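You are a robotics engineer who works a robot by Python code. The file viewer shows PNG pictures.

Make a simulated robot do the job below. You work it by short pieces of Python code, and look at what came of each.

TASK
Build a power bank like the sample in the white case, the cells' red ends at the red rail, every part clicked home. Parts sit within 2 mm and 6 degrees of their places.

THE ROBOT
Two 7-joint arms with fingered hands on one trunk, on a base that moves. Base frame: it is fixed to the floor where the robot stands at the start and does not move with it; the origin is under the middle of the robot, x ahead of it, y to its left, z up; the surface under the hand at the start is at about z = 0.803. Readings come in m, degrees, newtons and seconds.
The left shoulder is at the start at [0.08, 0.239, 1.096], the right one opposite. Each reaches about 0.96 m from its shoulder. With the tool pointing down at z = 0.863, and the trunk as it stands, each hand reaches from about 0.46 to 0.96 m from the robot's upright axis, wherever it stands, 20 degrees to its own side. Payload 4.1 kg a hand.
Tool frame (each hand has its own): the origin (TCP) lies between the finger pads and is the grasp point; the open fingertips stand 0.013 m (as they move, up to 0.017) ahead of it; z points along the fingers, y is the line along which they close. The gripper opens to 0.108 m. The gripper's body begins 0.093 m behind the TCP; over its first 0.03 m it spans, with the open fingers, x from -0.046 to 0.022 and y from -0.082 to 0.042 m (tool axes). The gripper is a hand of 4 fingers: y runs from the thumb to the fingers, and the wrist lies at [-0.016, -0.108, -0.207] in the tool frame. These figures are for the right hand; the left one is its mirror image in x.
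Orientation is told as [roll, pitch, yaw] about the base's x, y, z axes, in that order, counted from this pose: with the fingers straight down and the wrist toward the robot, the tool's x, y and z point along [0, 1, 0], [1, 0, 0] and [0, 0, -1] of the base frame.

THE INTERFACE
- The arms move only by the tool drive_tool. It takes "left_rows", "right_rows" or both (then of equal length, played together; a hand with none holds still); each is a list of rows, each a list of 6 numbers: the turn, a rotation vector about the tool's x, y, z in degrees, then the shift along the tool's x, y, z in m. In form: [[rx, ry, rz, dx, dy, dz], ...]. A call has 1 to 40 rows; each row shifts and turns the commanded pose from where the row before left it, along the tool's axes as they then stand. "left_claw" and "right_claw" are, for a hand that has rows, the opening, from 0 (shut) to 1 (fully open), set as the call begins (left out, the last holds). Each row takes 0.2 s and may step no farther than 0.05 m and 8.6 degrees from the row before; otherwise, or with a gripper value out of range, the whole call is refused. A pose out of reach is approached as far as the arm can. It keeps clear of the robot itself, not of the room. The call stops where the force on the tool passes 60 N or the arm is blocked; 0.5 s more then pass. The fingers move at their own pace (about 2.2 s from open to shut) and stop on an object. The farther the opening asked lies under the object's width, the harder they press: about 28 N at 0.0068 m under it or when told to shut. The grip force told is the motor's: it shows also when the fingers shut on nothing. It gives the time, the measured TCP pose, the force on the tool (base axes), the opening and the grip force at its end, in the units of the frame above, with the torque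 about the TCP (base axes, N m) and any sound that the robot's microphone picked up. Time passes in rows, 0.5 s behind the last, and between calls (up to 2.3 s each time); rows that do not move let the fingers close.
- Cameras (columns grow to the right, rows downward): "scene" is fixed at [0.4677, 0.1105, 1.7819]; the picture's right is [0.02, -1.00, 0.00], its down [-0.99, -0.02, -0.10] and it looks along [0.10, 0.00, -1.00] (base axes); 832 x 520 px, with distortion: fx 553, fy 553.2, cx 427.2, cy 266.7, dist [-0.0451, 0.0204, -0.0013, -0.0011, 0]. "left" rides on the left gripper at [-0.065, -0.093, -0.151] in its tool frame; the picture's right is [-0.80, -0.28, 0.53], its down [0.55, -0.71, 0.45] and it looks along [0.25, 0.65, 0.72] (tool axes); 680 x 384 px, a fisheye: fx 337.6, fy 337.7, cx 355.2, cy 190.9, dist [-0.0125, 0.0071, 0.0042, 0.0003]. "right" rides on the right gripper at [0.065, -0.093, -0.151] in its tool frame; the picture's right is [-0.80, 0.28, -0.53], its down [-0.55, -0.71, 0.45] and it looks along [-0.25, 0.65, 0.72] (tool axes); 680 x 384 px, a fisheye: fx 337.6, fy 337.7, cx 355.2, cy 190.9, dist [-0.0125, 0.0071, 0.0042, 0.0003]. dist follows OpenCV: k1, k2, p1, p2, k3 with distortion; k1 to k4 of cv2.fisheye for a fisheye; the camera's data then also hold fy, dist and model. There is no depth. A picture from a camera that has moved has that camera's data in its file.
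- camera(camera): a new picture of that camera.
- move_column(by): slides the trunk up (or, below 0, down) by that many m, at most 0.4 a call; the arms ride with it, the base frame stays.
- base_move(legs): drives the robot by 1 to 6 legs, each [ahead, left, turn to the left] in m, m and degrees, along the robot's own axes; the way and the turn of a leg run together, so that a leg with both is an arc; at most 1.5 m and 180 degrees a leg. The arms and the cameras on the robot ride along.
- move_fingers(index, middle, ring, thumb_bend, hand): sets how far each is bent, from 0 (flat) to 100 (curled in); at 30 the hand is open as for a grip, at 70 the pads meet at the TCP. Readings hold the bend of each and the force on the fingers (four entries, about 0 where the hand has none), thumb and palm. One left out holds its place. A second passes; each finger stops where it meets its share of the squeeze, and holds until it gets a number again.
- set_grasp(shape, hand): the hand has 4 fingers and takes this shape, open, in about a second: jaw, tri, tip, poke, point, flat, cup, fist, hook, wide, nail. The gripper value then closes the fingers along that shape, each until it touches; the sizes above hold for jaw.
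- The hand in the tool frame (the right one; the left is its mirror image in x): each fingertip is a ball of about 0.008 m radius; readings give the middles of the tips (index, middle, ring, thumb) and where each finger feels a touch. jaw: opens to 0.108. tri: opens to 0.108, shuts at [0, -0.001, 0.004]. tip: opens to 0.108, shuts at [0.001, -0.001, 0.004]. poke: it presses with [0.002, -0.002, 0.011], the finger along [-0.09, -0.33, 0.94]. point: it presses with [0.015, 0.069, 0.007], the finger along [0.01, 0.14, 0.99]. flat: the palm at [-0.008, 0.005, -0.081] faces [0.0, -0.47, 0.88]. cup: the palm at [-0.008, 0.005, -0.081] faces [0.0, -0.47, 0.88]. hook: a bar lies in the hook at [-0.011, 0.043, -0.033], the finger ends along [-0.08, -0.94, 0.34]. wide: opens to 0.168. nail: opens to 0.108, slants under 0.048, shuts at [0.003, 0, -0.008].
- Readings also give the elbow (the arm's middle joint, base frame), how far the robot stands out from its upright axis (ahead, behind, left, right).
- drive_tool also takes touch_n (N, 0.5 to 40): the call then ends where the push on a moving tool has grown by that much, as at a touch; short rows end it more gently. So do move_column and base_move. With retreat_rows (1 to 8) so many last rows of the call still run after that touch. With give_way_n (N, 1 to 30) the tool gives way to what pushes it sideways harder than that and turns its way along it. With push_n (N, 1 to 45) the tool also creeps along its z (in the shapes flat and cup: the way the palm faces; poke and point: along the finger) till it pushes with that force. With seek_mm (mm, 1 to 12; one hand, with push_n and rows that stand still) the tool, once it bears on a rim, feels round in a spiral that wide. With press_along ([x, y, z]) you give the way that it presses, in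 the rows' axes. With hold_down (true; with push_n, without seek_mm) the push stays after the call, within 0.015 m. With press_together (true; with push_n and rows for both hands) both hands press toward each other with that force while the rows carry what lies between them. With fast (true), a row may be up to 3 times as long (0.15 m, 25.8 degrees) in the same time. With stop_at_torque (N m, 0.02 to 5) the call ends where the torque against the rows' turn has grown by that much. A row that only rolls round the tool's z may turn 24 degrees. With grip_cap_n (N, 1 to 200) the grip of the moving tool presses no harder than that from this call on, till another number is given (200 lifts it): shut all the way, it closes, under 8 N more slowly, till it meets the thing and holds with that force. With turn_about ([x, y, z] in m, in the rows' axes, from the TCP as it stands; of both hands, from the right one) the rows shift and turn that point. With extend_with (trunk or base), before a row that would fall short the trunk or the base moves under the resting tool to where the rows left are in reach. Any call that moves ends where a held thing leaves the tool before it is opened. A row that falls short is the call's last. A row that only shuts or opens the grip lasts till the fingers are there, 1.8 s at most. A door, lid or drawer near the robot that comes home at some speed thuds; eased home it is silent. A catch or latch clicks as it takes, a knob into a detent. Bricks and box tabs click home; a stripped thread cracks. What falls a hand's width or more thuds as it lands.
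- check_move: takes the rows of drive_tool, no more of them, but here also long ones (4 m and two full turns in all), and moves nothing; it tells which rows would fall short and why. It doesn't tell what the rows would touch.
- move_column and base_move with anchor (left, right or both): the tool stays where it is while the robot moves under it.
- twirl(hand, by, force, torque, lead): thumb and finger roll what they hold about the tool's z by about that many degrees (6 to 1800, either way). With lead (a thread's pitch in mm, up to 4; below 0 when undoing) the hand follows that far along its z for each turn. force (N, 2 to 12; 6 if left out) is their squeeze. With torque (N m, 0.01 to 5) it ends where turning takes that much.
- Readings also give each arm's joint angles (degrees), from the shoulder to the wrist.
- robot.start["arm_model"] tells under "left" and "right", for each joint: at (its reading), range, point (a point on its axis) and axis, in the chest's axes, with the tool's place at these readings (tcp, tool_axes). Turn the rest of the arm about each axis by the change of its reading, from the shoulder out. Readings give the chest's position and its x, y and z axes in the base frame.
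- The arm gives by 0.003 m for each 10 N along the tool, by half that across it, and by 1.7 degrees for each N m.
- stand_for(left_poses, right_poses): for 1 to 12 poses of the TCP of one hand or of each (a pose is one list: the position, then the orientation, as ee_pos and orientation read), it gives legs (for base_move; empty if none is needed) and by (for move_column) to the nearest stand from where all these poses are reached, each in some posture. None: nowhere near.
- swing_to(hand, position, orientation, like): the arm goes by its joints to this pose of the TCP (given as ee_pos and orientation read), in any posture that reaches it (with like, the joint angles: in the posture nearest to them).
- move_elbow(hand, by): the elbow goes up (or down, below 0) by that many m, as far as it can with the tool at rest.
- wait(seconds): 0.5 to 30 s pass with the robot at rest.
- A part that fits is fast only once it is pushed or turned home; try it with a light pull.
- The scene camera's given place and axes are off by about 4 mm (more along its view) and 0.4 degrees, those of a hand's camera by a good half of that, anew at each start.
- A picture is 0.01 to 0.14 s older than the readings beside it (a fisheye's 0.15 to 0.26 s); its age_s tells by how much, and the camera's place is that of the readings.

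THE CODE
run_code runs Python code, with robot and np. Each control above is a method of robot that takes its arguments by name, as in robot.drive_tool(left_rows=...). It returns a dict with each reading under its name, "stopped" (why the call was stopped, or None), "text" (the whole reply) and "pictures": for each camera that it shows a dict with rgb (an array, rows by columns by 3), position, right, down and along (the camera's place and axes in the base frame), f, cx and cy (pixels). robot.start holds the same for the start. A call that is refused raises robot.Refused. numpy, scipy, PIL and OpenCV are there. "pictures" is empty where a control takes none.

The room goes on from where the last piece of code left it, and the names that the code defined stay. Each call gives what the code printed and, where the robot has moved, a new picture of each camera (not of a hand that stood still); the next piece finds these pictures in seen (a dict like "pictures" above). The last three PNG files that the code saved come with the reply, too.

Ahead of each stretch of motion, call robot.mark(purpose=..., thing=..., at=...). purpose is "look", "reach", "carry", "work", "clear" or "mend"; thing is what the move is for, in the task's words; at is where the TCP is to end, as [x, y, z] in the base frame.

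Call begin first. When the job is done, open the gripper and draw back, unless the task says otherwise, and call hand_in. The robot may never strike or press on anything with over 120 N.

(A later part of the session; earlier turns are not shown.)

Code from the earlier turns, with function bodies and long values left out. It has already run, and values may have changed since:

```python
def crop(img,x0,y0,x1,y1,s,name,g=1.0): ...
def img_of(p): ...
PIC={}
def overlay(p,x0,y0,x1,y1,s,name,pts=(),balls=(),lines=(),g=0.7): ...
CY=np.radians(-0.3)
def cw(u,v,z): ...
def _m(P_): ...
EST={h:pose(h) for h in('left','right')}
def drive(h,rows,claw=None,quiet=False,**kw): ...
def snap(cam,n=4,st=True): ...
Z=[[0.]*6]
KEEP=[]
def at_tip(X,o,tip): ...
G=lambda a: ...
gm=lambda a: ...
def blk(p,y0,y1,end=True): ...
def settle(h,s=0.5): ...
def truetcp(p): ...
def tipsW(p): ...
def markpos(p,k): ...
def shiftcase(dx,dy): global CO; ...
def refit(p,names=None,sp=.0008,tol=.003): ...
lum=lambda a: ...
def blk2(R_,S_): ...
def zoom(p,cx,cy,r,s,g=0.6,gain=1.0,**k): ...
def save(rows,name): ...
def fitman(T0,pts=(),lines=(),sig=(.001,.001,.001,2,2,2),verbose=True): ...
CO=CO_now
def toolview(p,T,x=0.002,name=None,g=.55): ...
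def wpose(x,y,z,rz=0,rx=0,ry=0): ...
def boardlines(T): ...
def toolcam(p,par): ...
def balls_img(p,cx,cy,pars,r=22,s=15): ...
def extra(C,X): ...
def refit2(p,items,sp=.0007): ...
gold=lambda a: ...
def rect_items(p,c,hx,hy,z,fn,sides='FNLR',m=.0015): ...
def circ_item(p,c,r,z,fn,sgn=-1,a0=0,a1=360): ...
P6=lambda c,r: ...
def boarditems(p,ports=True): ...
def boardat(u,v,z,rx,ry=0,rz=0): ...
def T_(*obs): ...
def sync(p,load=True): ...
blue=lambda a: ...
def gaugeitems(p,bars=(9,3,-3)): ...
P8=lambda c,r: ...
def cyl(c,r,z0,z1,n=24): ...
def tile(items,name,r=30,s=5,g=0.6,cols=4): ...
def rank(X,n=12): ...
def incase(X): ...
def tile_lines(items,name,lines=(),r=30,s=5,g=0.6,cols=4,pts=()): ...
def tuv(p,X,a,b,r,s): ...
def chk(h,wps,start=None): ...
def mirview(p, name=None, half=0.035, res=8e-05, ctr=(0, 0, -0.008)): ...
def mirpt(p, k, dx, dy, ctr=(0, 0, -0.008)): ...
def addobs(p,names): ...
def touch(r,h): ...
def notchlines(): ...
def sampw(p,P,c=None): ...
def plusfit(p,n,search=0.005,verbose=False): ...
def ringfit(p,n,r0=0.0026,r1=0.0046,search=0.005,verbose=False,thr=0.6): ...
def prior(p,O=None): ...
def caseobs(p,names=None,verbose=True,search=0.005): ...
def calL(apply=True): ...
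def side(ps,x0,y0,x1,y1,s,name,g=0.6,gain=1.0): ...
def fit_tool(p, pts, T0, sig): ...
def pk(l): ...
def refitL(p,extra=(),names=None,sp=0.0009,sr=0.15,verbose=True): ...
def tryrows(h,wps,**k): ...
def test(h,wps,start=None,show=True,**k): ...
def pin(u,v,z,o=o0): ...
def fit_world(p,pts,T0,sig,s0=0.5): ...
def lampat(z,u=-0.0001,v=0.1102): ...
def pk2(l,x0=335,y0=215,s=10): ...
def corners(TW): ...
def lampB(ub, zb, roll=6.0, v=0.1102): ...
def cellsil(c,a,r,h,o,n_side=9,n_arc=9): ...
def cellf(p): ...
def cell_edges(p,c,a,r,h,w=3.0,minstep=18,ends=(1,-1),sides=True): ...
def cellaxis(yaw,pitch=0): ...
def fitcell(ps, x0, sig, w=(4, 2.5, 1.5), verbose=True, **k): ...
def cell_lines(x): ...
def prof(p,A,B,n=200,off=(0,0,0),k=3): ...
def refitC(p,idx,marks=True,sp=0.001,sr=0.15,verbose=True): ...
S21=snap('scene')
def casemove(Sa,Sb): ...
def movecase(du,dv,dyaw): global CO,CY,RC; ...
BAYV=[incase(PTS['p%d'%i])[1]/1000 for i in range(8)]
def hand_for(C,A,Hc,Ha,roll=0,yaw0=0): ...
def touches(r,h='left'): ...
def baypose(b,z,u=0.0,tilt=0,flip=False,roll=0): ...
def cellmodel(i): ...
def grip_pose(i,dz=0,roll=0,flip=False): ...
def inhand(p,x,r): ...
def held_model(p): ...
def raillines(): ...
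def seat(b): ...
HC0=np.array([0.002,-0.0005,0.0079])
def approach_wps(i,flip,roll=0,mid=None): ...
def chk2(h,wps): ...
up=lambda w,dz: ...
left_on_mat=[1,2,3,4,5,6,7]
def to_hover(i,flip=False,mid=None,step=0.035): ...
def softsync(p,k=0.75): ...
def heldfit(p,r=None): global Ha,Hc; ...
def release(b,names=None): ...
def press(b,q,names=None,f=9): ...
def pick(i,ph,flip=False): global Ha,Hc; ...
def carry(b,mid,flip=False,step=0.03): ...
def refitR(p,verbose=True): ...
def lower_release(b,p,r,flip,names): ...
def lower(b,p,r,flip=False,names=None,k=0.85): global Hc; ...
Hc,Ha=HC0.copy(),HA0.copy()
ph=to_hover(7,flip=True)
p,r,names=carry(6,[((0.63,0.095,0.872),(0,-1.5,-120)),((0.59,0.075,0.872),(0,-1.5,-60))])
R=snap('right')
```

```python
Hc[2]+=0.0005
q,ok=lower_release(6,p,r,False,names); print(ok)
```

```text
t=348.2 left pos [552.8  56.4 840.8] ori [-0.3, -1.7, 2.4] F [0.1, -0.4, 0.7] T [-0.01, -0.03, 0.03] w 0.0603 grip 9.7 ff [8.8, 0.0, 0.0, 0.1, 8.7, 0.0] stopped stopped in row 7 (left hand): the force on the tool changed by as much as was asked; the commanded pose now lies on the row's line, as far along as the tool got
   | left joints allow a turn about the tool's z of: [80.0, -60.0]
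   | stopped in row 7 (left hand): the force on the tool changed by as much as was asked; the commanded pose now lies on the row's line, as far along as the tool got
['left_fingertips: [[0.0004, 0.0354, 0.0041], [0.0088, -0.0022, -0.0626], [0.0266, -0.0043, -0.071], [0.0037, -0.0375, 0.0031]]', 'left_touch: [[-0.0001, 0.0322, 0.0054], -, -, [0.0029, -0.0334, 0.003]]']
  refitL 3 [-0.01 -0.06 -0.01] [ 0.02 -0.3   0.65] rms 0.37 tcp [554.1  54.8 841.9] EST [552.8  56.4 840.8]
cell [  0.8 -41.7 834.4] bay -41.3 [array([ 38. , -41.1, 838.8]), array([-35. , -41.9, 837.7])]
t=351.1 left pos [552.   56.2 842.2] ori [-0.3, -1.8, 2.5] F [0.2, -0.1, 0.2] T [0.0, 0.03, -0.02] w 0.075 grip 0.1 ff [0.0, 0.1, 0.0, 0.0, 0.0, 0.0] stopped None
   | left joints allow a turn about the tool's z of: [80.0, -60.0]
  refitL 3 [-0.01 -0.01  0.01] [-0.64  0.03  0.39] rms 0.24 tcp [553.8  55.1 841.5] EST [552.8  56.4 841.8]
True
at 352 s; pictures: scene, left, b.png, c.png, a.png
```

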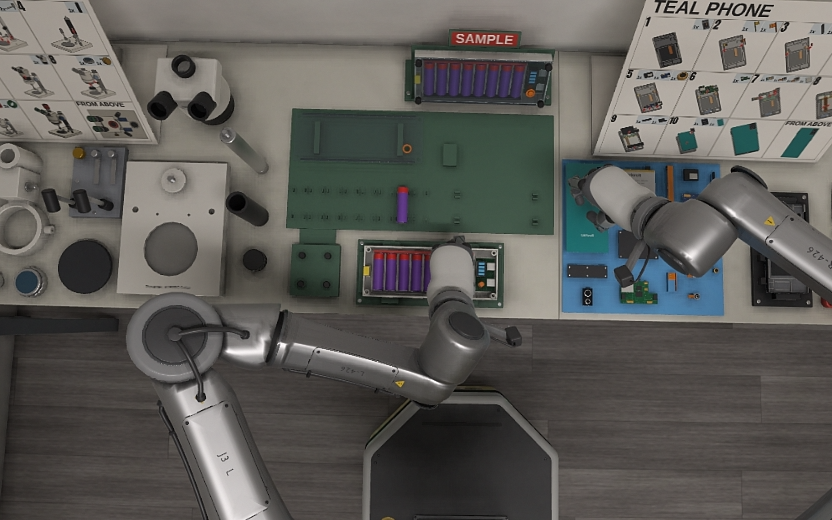

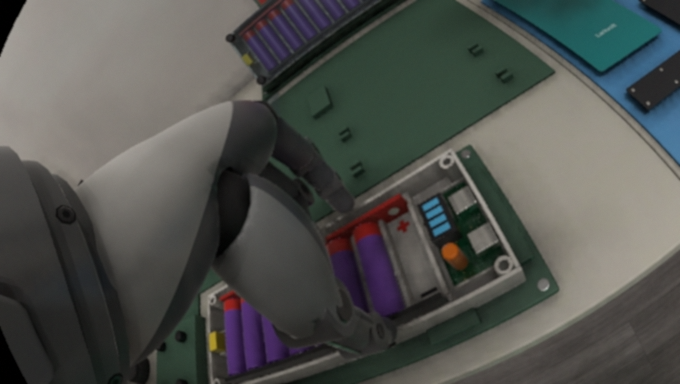

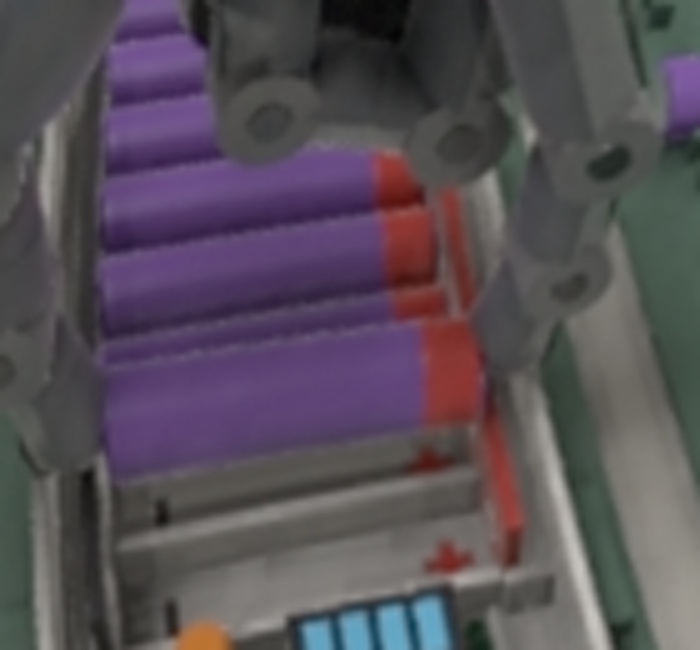

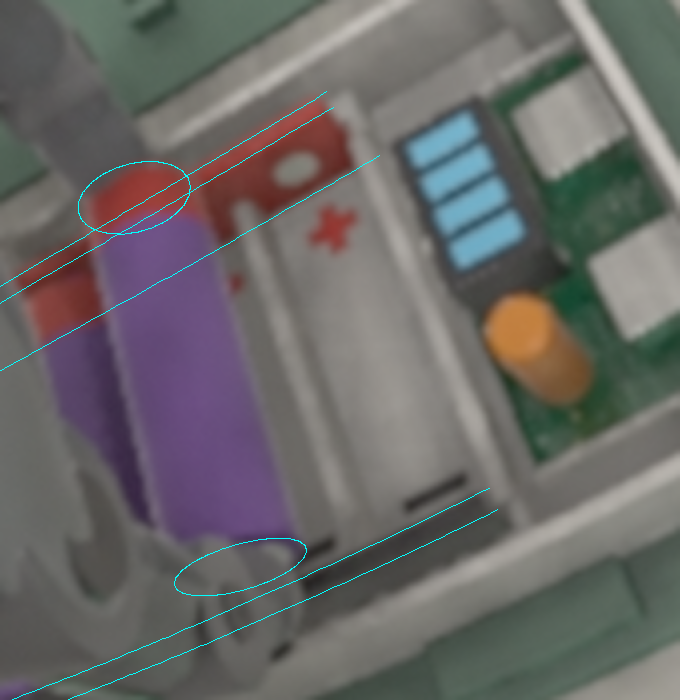

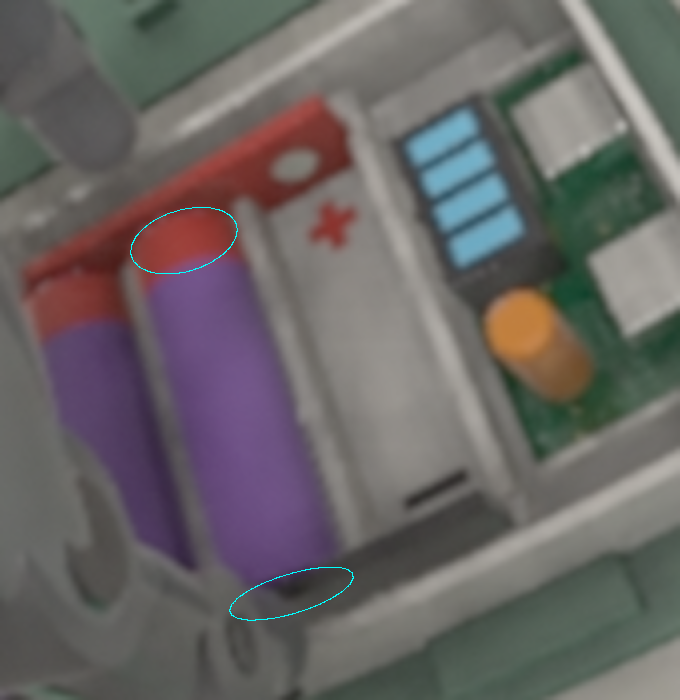

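```python
q2,ok=press(6,q,names); print(ok); sync(q2)
```

```text
t=358.6 left pos [549.7  56.5 840.9] ori [0.0, -1.1, 2.4] F [-6.3, 1.5, 2.2] T [0.06, 0.18, -0.01] w 0.0477 grip 10.4 ff [0.0, 0.1, 0.1, 0.0, 7.7, 0.1] stopped stopped in row 8 (left hand): the force on the tool changed by as much as was asked; the commanded pose now lies on the row's line, as far along as the tool got
   | left joints allow a turn about the tool's z of: [80.0, -60.0]
   | stopped in row 8 (left hand): the force on the tool changed by as much as was asked; the commanded pose now lies on the row's line, as far along as the tool got
['left_fingertips: [[-0.0013, 0.0209, 0.0024], [0.0097, -0.0019, -0.0647], [0.0271, -0.0036, -0.0705], [0.0046, -0.0387, 0.0032]]', 'left_touch: [-, -, -, [0.009, -0.0414, 0.0112]]']
  refitL 3 [ 0.01 -0.   -0.06] [-0.14  0.41 -0.35] rms 0.19 tcp [550.6  55.  841.2] EST [549.7  56.5 840.9]
[array([ 20. , -43.6, 839.1]), array([-41.3, -41.6, 837.6])]
False
at 361 s; pictures: scene, left, b.png
```

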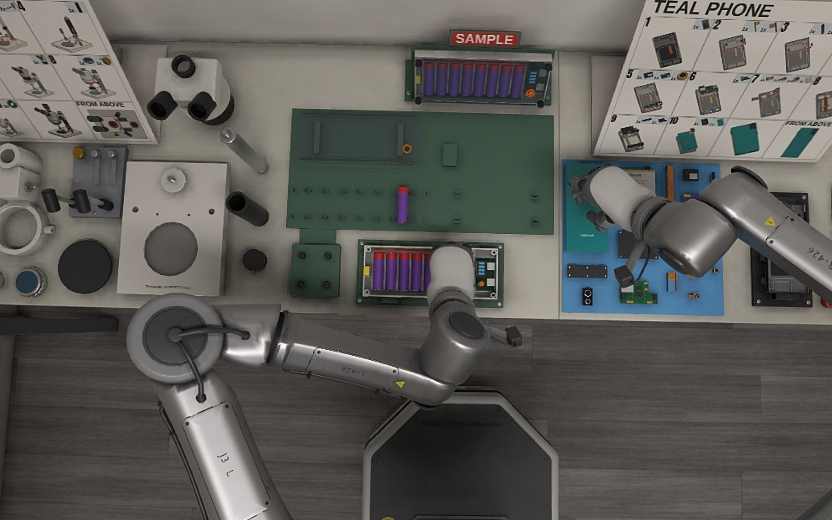

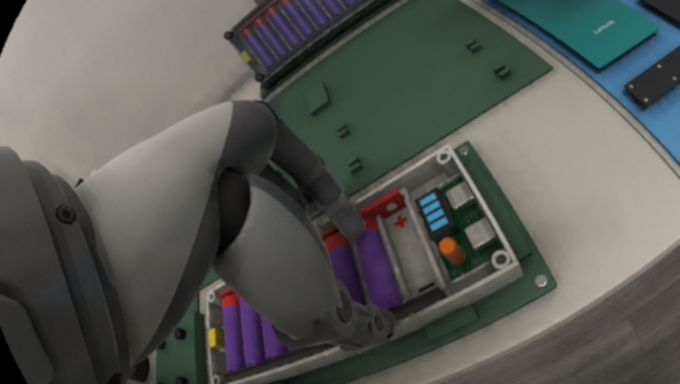

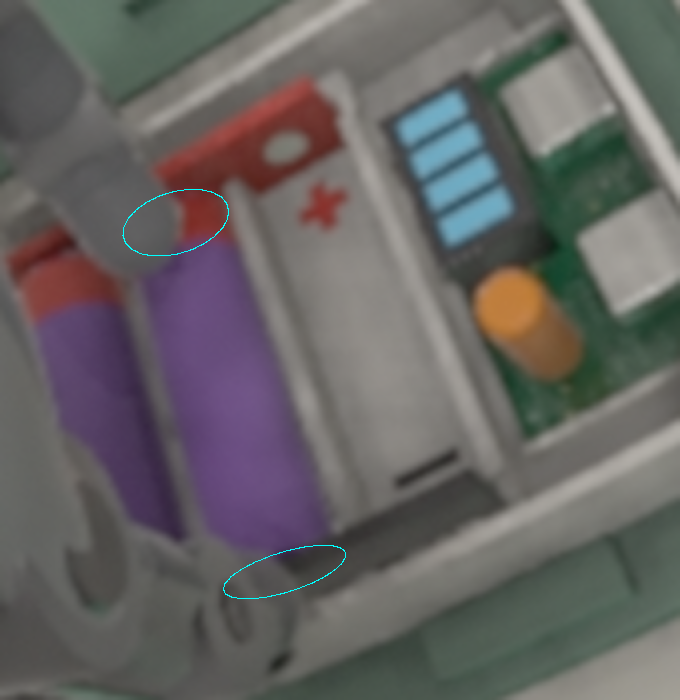

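```python
robot.mark(purpose='work',thing='cell',at=[0.552,0.056,0.840])
r=drive('left',[[0,0,0,0,0,-0.002],[0,0,0,0,0.0015,-0.0015]]+Z*3,claw=0.40); touch(r,'left')
q=snap('left'); refitL(q,names=names); print([incase(t).round(1) for t in tipsW(q)[[0,3]]])
```

```text
t=363.4 left pos [552.4  56.6 842.7] ori [-0.1, -1.3, 2.6] F [-7.3, -1.5, -0.5] T [-0.02, 0.02, 0.1] w 0.0489 grip 9.5 ff [0.0, 0.0, 0.0, 0.0, 8.3, 0.0] stopped None
   | left joints allow a turn about the tool's z of: [80.0, -60.0]
['left_fingertips: [[-0.0013, 0.0225, 0.0029], [0.0097, -0.0019, -0.0647], [0.0271, -0.0036, -0.0705], [0.0041, -0.0411, 0.0029]]', 'left_touch: [-, -, -, [0.0109, -0.0443, 0.011]]']
  refitL 3 [ 0.01 -0.13 -0.22] [-1.51 -0.41  0.35] rms 0.99 tcp [552.1  54.9 843.5] EST [552.  55. 844.]
[array([ 23.2, -43.5, 841.1]), array([-40.6, -41.6, 839.6])]
at 364 s; pictures: scene
```

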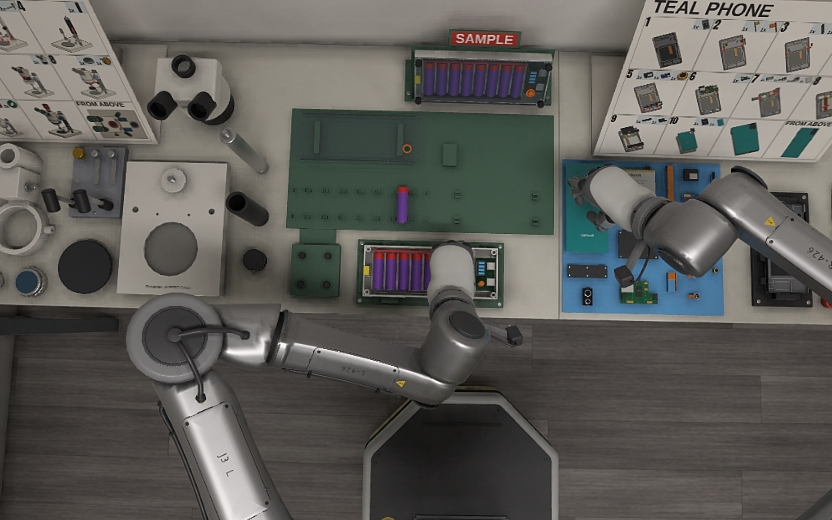

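```python
R=snap('right'); crop(img_of(R),0,20,200,190,5,'a.png',g=0.7)
crop(img_of(q),300,230,520,384,4,'b.png',g=0.6)
S=snap('scene'); print(casemove(S21,S))
```

```text
du,dv mm [ 0.87 -0.24] yaw 0.314
[ 0.0009 -0.0002  0.0055]
at 365 s; pictures: scene, a.png, b.png
```

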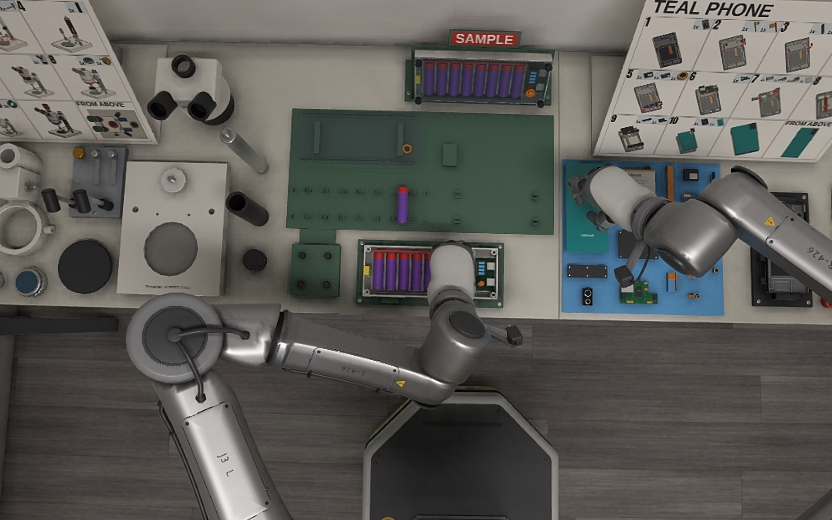

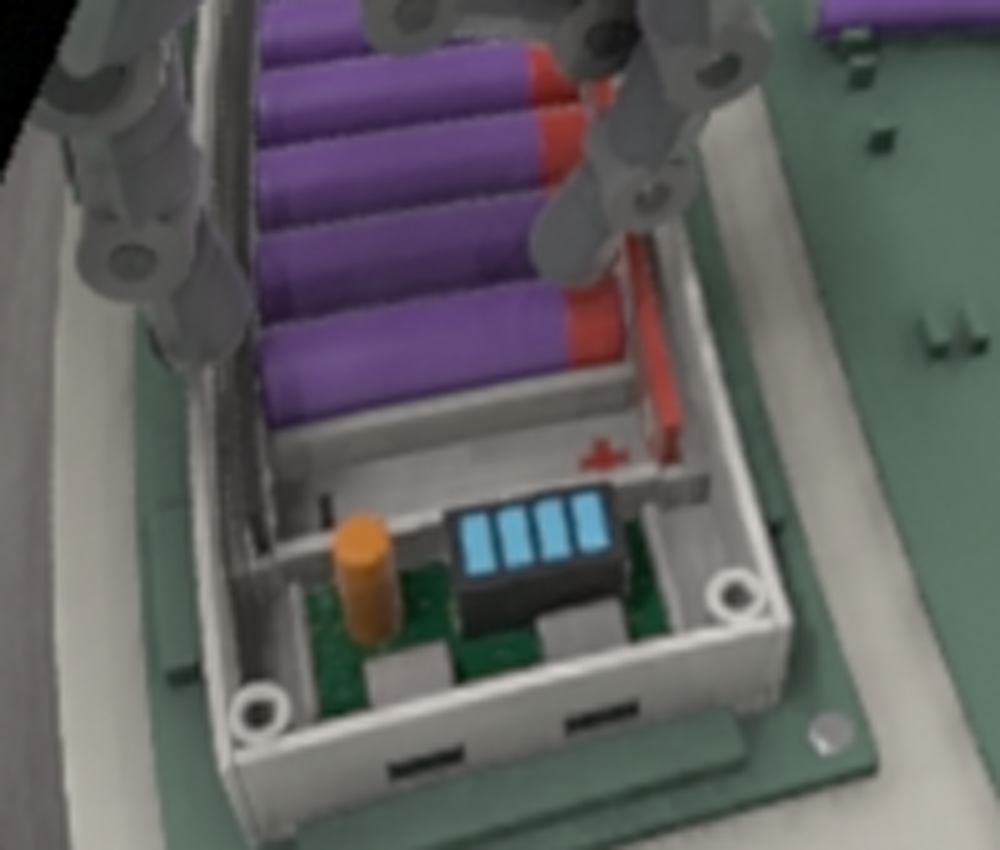

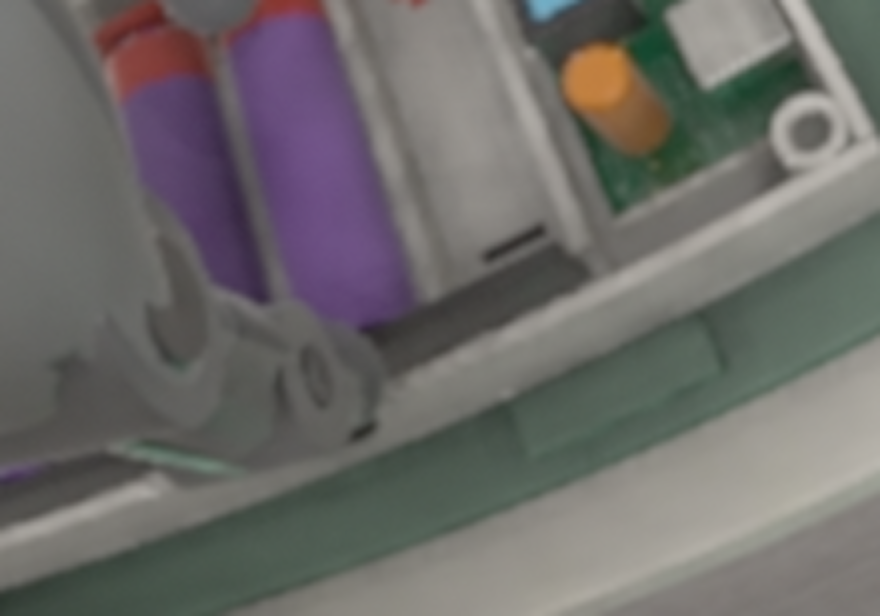

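```python
robot.mark(purpose='mend',thing='cell',at=[0.5525,0.056,0.847])
r=drive('left',Z*2+[[0,0,0,0,0.0005,-0.002]]*2,claw=0.64); touch(r,'left')
```

```text
t=367.1 left pos [555.6  57.6 847.8] ori [0.1, -1.8, 2.6] F [0.5, 0.2, 0.4] T [-0.01, 0.04, -0.04] w 0.0715 grip 0.1 ff [0.0, 0.0, 0.0, 0.1, 0.0, 0.0] stopped None
   | left joints allow a turn about the tool's z of: [80.0, -60.0]
['left_fingertips: [[-0.0005, 0.0421, 0.0044], [0.0092, -0.0032, -0.0511], [0.0276, -0.0082, -0.0595], [0.0052, -0.0423, 0.003]]']
at 367 s; pictures: scene, left
```

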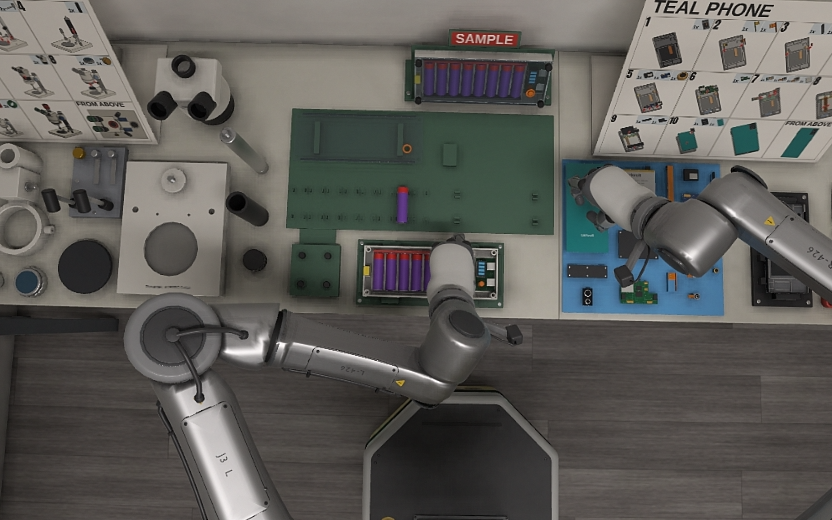

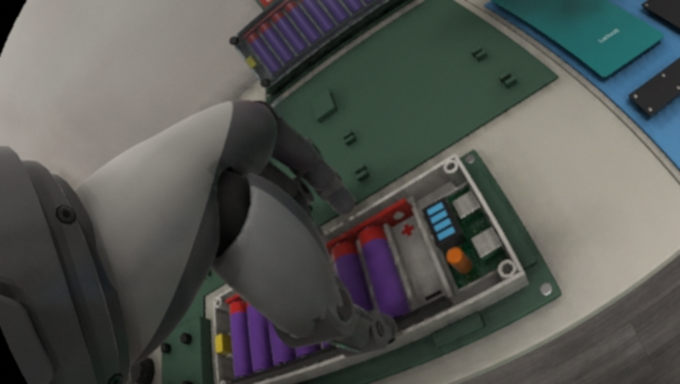

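```python
S=snap('scene'); d=casemove(S21,S); print(d)
```

```text
du,dv mm [ 0.43 -0.28] yaw 0.232
[ 0.0004 -0.0003  0.004 ]
at 368 s; pictures: scene
```

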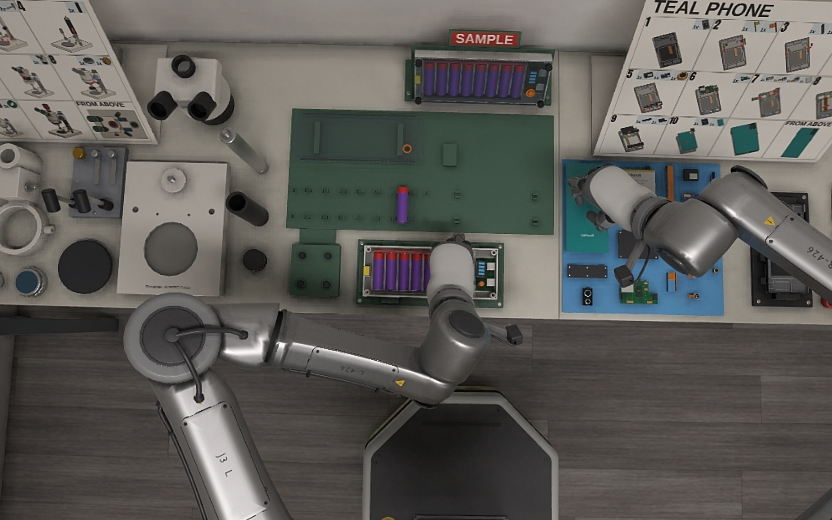

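```python
q=snap('left'); refitL(q,names=names); sync(q); print([incase(t).round(1) for t in tipsW(q)[[0,3]]])
robot.mark(purpose='work',thing='cell',at=[0.5535,0.0555,0.840])
d=np.array([cw(0.0008,BAYV[6]+0.0012,0)[0]-EST['left'][0][0],0,0]); dt=EST['left'][1].T@d; print(dt)
r=drive('left',[[0,0,0,dt[0]/2,dt[1]/2,0]]*2+Z*2+[[0,0,0,0,0,0.002]]*2+[[0,0,0,0,0,0.0015]]*6,claw=0.35,touch_n=9); touch(r,'left')
q=snap('left'); refitL(q,names=names); print([incase(t).round(1) for t in tipsW(q)[[0,3]]])
x=seat(6); x[0]-=0.0006
overlay(q,320,170,490,345,4,'b.png',lines=cell_lines(x),g=0.6)
```

```text
refitL 3 [-0.   -0.03 -0.1 ] [-1.41 -0.45 -0.15] rms 0.36 tcp [555.4  56.  848. ] EST [553.   55.1 848. ]
[array([ 46.1, -40.4, 844.8]), array([-38.5, -39.5, 843.7])]
[ 0.0001 -0.003  -0.0001]
t=370.9 left pos [552.7  55.3 840.7] ori [0.0, -1.8, 2.4] F [-0.5, -0.8, 2.0] T [0.0, 0.05, 0.0] w 0.0372 grip 0.2 ff [0.1, 0.0, 0.1, 0.1, 1.8, 0.0] stopped stopped in row 11 (left hand): the force on the tool changed by as much as was asked; the commanded pose now lies on the row's line, as far along as the tool got
   | left joints allow a turn about the tool's z of: [80.0, -60.0]
   | heard: snap
   | stopped in row 11 (left hand): the force on the tool changed by as much as was asked; the commanded pose now lies on the row's line, as far along as the tool got
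['left_fingertips: [[-0.0009, 0.0266, 0.0038], [0.0092, -0.0032, -0.0511], [0.0276, -0.0082, -0.0595], [0.0018, -0.0264, 0.0035]]', 'left_touch: [-, -, -, [0.0004, -0.0304, 0.0134]]', 'heard: snap']
  refitL 3 [ 0.01 -0.03 -0.07] [-0.77  1.32  0.22] rms 0.24 tcp [553.4  55.5 841.2] EST [552.7  55.3 840.7]
[array([ 28.5, -42.2, 838.2]), array([-24.5, -42.6, 837. ])]
at 371 s; pictures: scene, left, b.png
```

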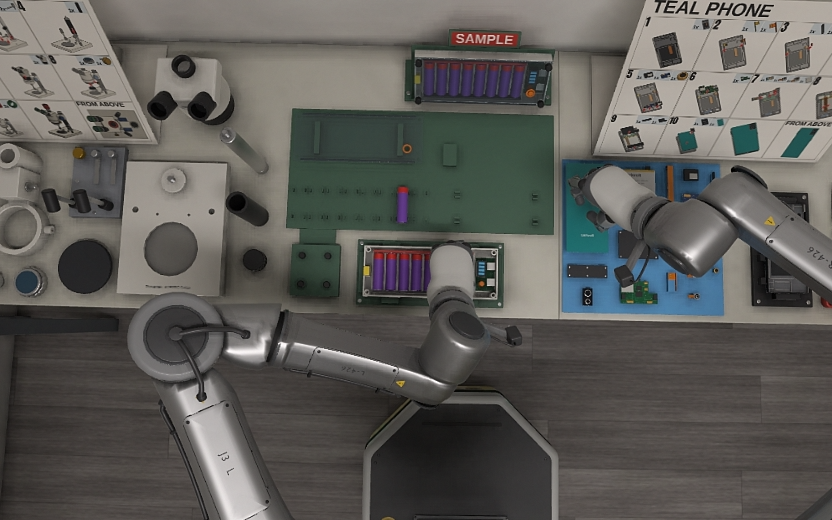

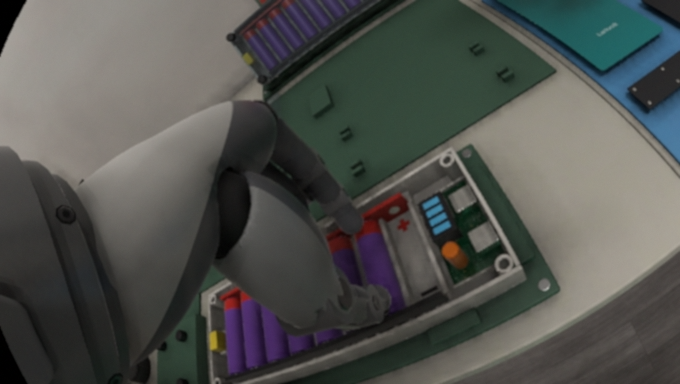

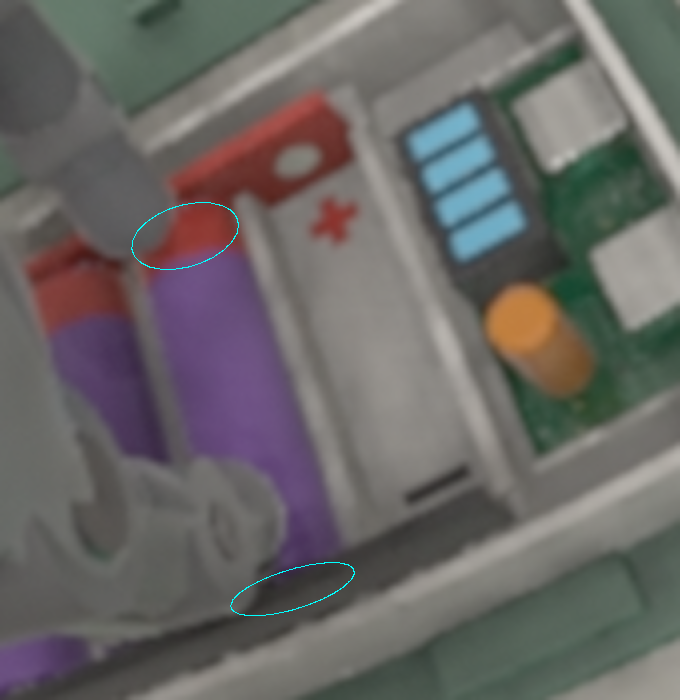

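```python
softsync(q,0.5)
ph=to_hover(6)
S=snap('scene'); d=casemove(S21,S); S22=S
```

```text
t=373.2 left pos [672.8 149.8 836.1] ori [0.1, -1.3, 2.6] F [-0.2, 0.5, 0.3] T [0.0, -0.03, 0.02] w 0.0756 grip 0.1 ff [0.1, 0.0, 0.0, 0.1, 0.1, 0.1] stopped None
   | left joints allow a turn about the tool's z of: [50.0, -100.0]
  refitC [26] 1 [ 0.01 -0.01 -0.31] [-1.02 -1.04  0.17] rms 0.18 tcp [672.9 147.3 836.8] EST [672.4 147.4 836.8]
tips rel cell [[43.9, -0.1, 20.8], [-44.1, 0.6, 19.6]]
du,dv mm [ 0.51 -0.37] yaw 0.166
at 374 s; pictures: scene, left, a.png
```

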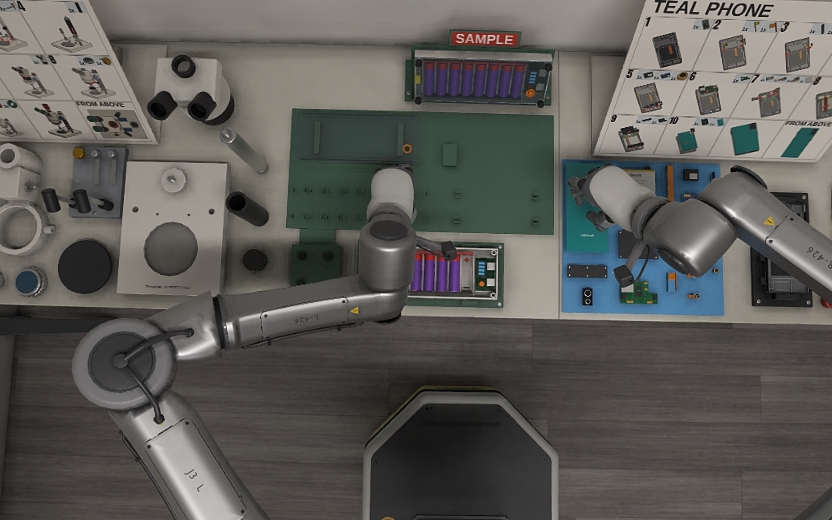

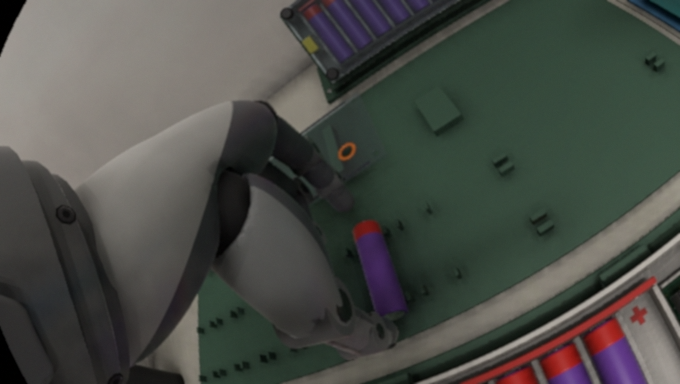

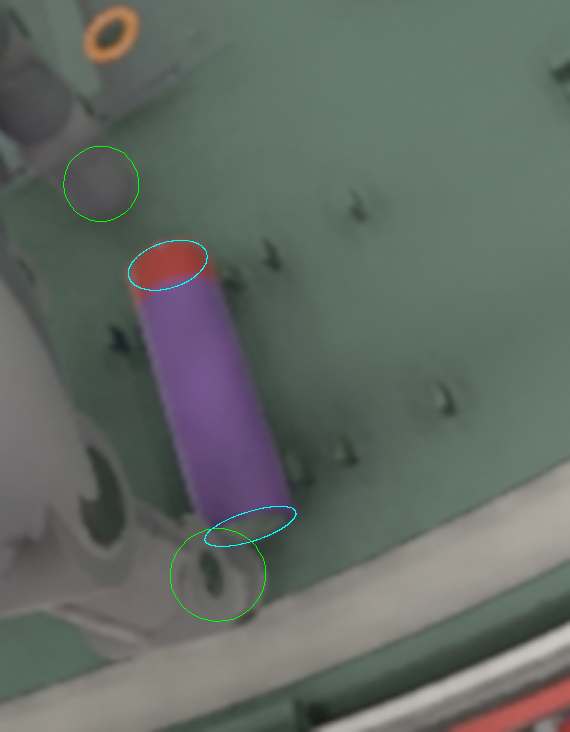

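```python
APPL=np.array([0.00047,-0.00032,np.radians(0.2)]); movecase(*APPL); print(CO,np.degrees(CY))
HC0[2]=0.0076
p=pick(6,ph)
R=snap('right'); crop(img_of(R),120,0,300,90,5,'b.png',g=0.7)
```

```text
[0.5526 0.098 ] -0.6128430775268341
t=375.4 left pos [671.  149.5 820.4] ori [-0.4, -1.2, 2.5] F [0.1, 0.3, 0.1] T [-0.01, -0.01, -0.01] w 0.0756 grip 0.0 ff [0.0, 0.1, 0.0, 0.1, 0.0, 0.1] stopped None
   | left joints allow a turn about the tool's z of: [50.0, -100.0]
t=376.9 left pos [671.  149.4 820.8] ori [-0.4, -1.3, 2.5] F [-0.1, -0.8, 0.4] T [0.01, -0.04, 0.0] w 0.0618 grip 9.9 ff [8.5, 0.1, 0.1, 0.1, 8.9, 0.0] stopped None
   | left joints allow a turn about the tool's z of: [50.0, -100.0]
['left_fingertips: [[0.0004, 0.0338, 0.0043], [0.0092, -0.0046, -0.0566], [0.028, -0.0078, -0.0654], [0.0042, -0.0411, 0.0035]]', 'left_touch: [[-0.0003, 0.03, 0.0059], -, -, [0.004, -0.0347, 0.0026]]']
  refitC [10] 1 [-0.01  0.    0.02] [ 0.21 -1.31 -0.24] rms 0.16 tcp [672.6 146.8 821. ] EST [672.4 147.4 820.9]
[668.4 149.5 813.3] yaw [-0.94 -0.01] D,L [17.98 62.99] n [18] rms px 0.16
tips rel cell [[38.0, -0.8, 4.1], [-37.0, -0.2, 3.3]]
Hc [ 2.9 -4.2  7.6] mid y -3.0 Ha [-0.06   0.998  0.021]
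at 378 s; pictures: scene, left, a.png, b.png
```

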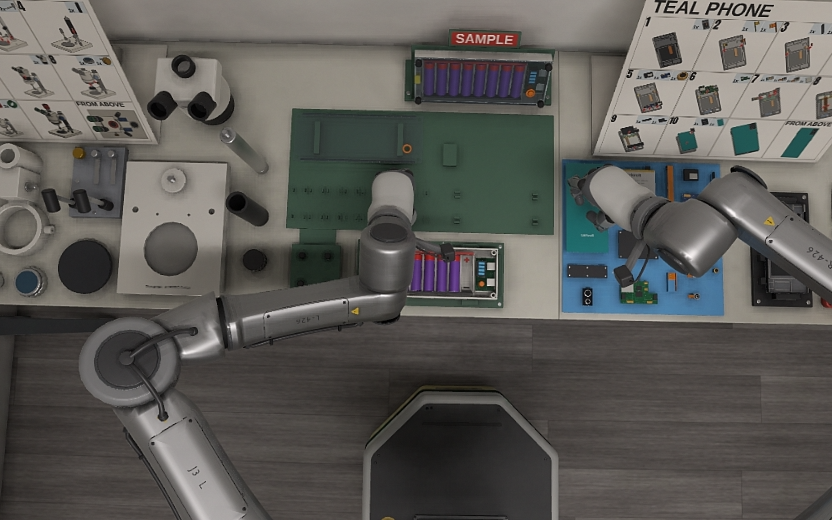

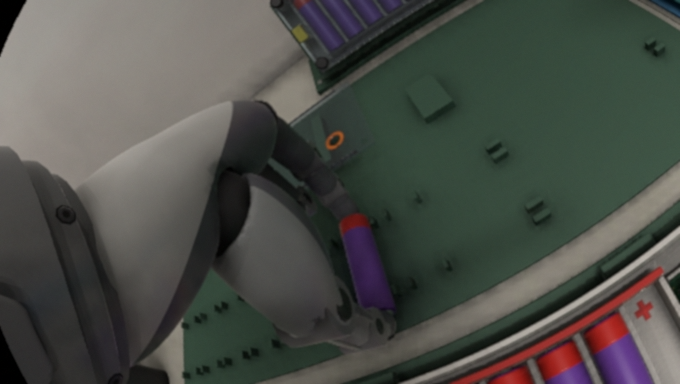

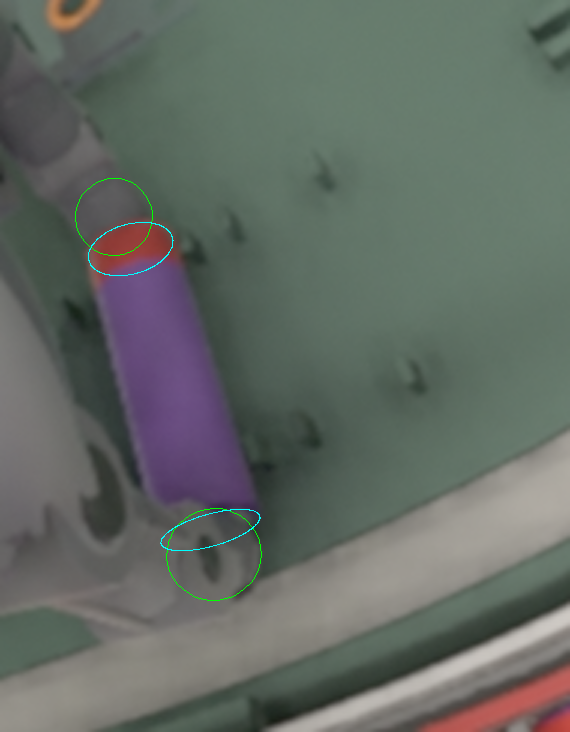

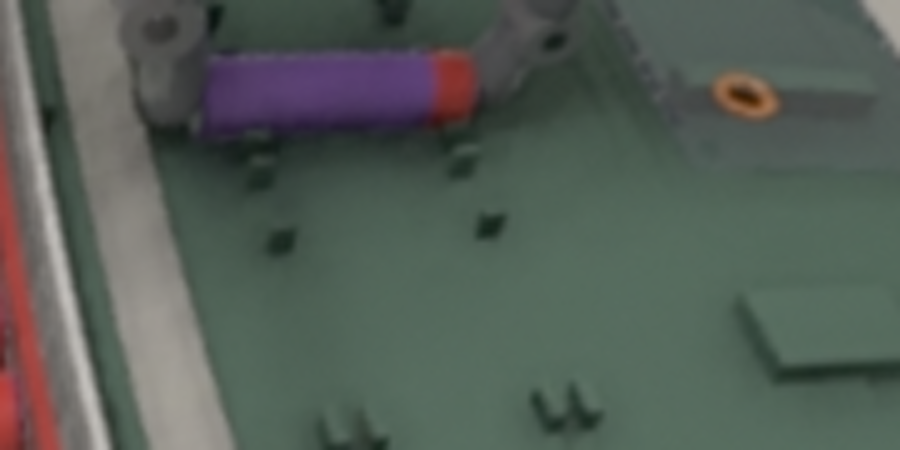

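```python
left_on_mat.remove(6)
def release(b,names=None):
    r=drive('left',Z*2+[[0,0,0,0,0,-0.002]]*2,claw=0.66)
    q=snap('left'); refitL(q,names=names)
    x=seat(b); x[0]-=0.0006
    overlay(q,320,170,490,345,4,'a.png',lines=cell_lines(x),g=0.6)
    return q
p,r,names=carry(7,[])
R=snap('right'); refitR(R); overlay(R,30,0,250,170,4,'b.png',lines=cell_lines(held_model(p))+raillines(),g=0.7)
```

```text
t=379.2 left pos [653.8 134.4 861.2] ori [-0.5, -1.3, 2.5] F [0.4, 0.5, 0.3] T [-0.03, 0.02, 0.01] w 0.0287 grip 0.0 ff [0.0, 0.0, 0.0, 0.0, 0.0, 0.1] stopped stopped in row 4 (left hand): the held thing left the tool; the commanded pose is now the measured one
   | left joints allow a turn about the tool's z of: [60.0, -90.0]
   | stopped in row 4 (left hand): the held thing left the tool; the commanded pose is now the measured one
['left_fingertips: [[0.0004, 0.0201, 0.0052], [0.009, -0.0049, -0.0511], [0.0271, -0.0079, -0.0603], [0.0021, -0.0272, 0.0029]]']
Traceback (most recent call last):
  File "code192", line 8, in <module>
    p,r,names=carry(7,[])
              ~~~~~^^^^^^
  File "code162", line 8, in carry
    if r['stopped']: raise RuntimeError('stopped')
                     ^^^^^^^^^^^^^^^^^^^^^^^^^^^^^
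RuntimeError: stopped
at 380 s; pictures: scene, left
```

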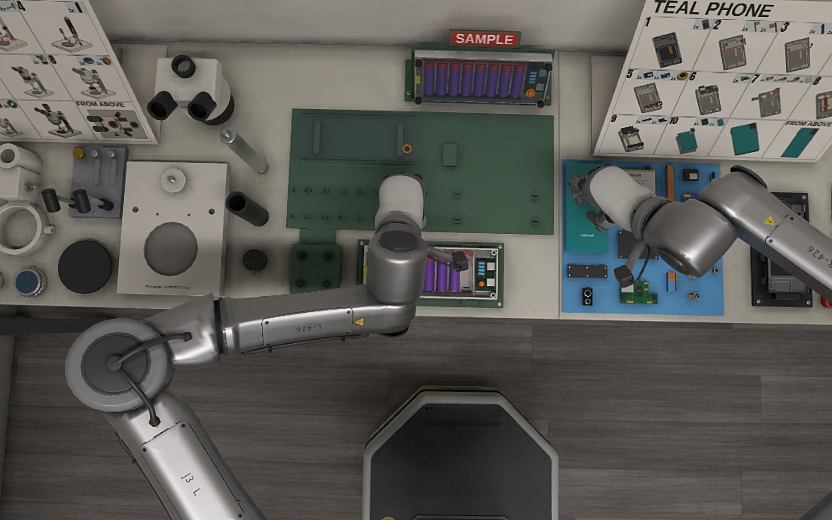

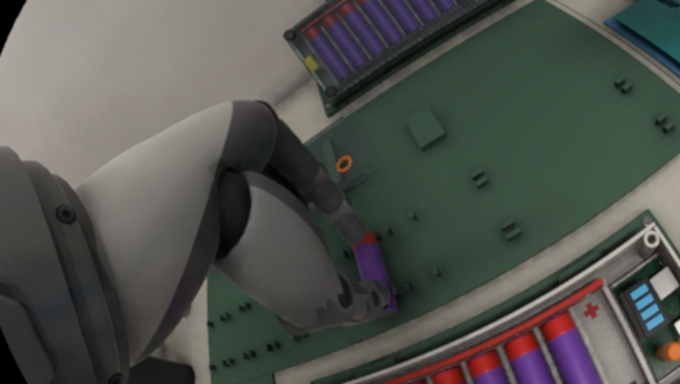

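```python
left_on_mat=[6]
p=snap('left'); PIC[id(p)]=prior(p); KEEP.append(p)
R=snap('right'); refitR(R)
x0=cellmodel(6)
overlay(p,310,190,450,340,5,'a.png',lines=cell_lines(x0),g=0.6)
overlay(R,120,0,300,90,5,'b.png',lines=cell_lines(x0),g=0.7)
```

```text
hFR -0.15 0.91 0.97; hNR 0.74 0.83 0.99; p7 -0.04 0.15 0.87; 
at 381 s; pictures: scene, left, a.png, b.png
```

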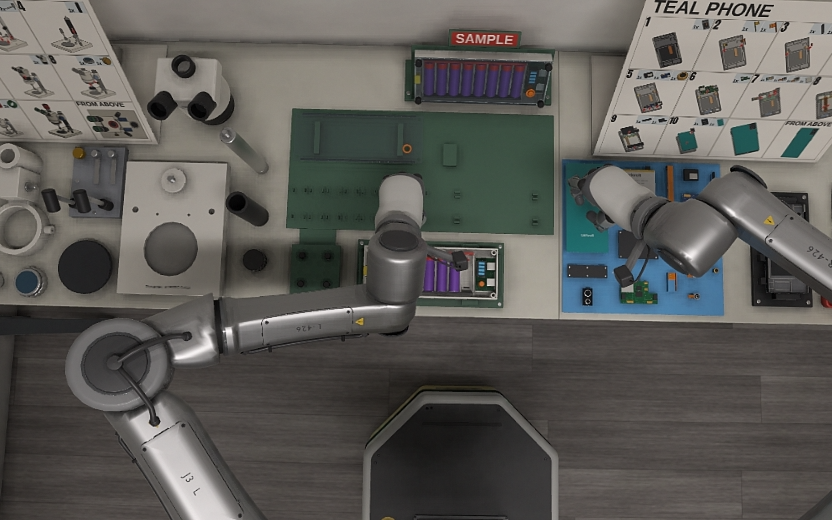

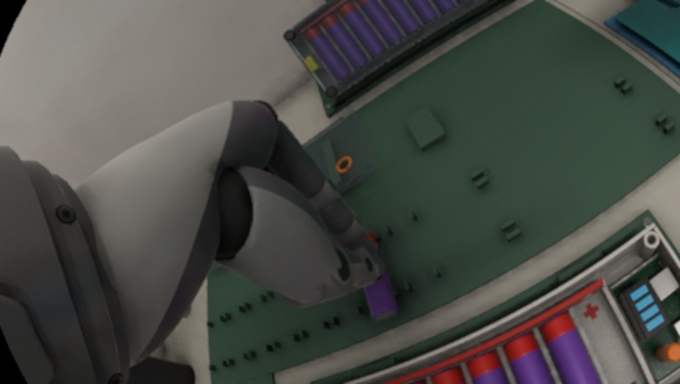

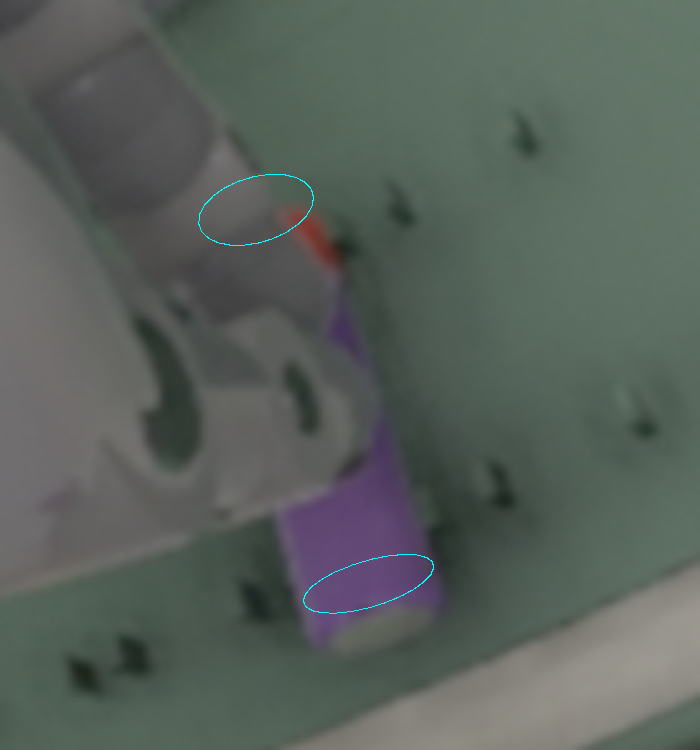

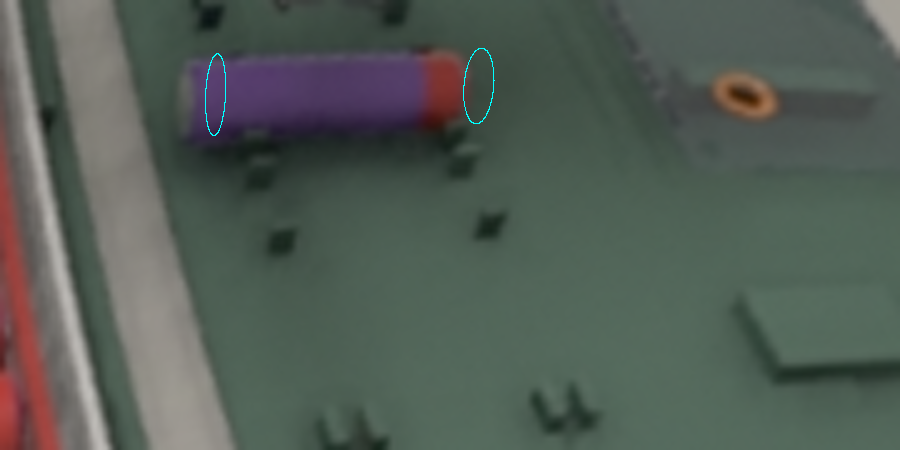

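```python
refitL(p,names=['hFR','p7'])
x=x0.copy(); x[0]-=0.006
xr=fitcell([R],x,[0.003,0.001,0.0003,0.02,0.002,0.0002,0.0001],ends=(1,-1),w=(3,2,1.5))
xl=fitcell([p],x,[0.003,0.001,0.0003,0.02,0.002,0.0002,0.0001],ends=(-1,),w=(3,2,1.5))
overlay(p,310,190,450,340,5,'a.png',lines=cell_lines(xr),g=0.6)
overlay(R,120,0,300,90,5,'b.png',lines=cell_lines(xr),g=0.7)
```

```text
refitL 2 [-0.04  0.    0.08] [ 0.74 -0.85  0.39] rms 0.13 tcp [655.8 131.9 862.4] EST [653.8 134.4 861.2]
[666.9 149.3 813.1] yaw [-0.23 -0.01] D,L [15.6  60.76] n [26] rms px 0.36
[666.  149.2 813.3] yaw [-0.52  0.  ] D,L [18.06 63.  ] n [2] rms px 0.02
at 381 s; pictures: a.png, b.png
```

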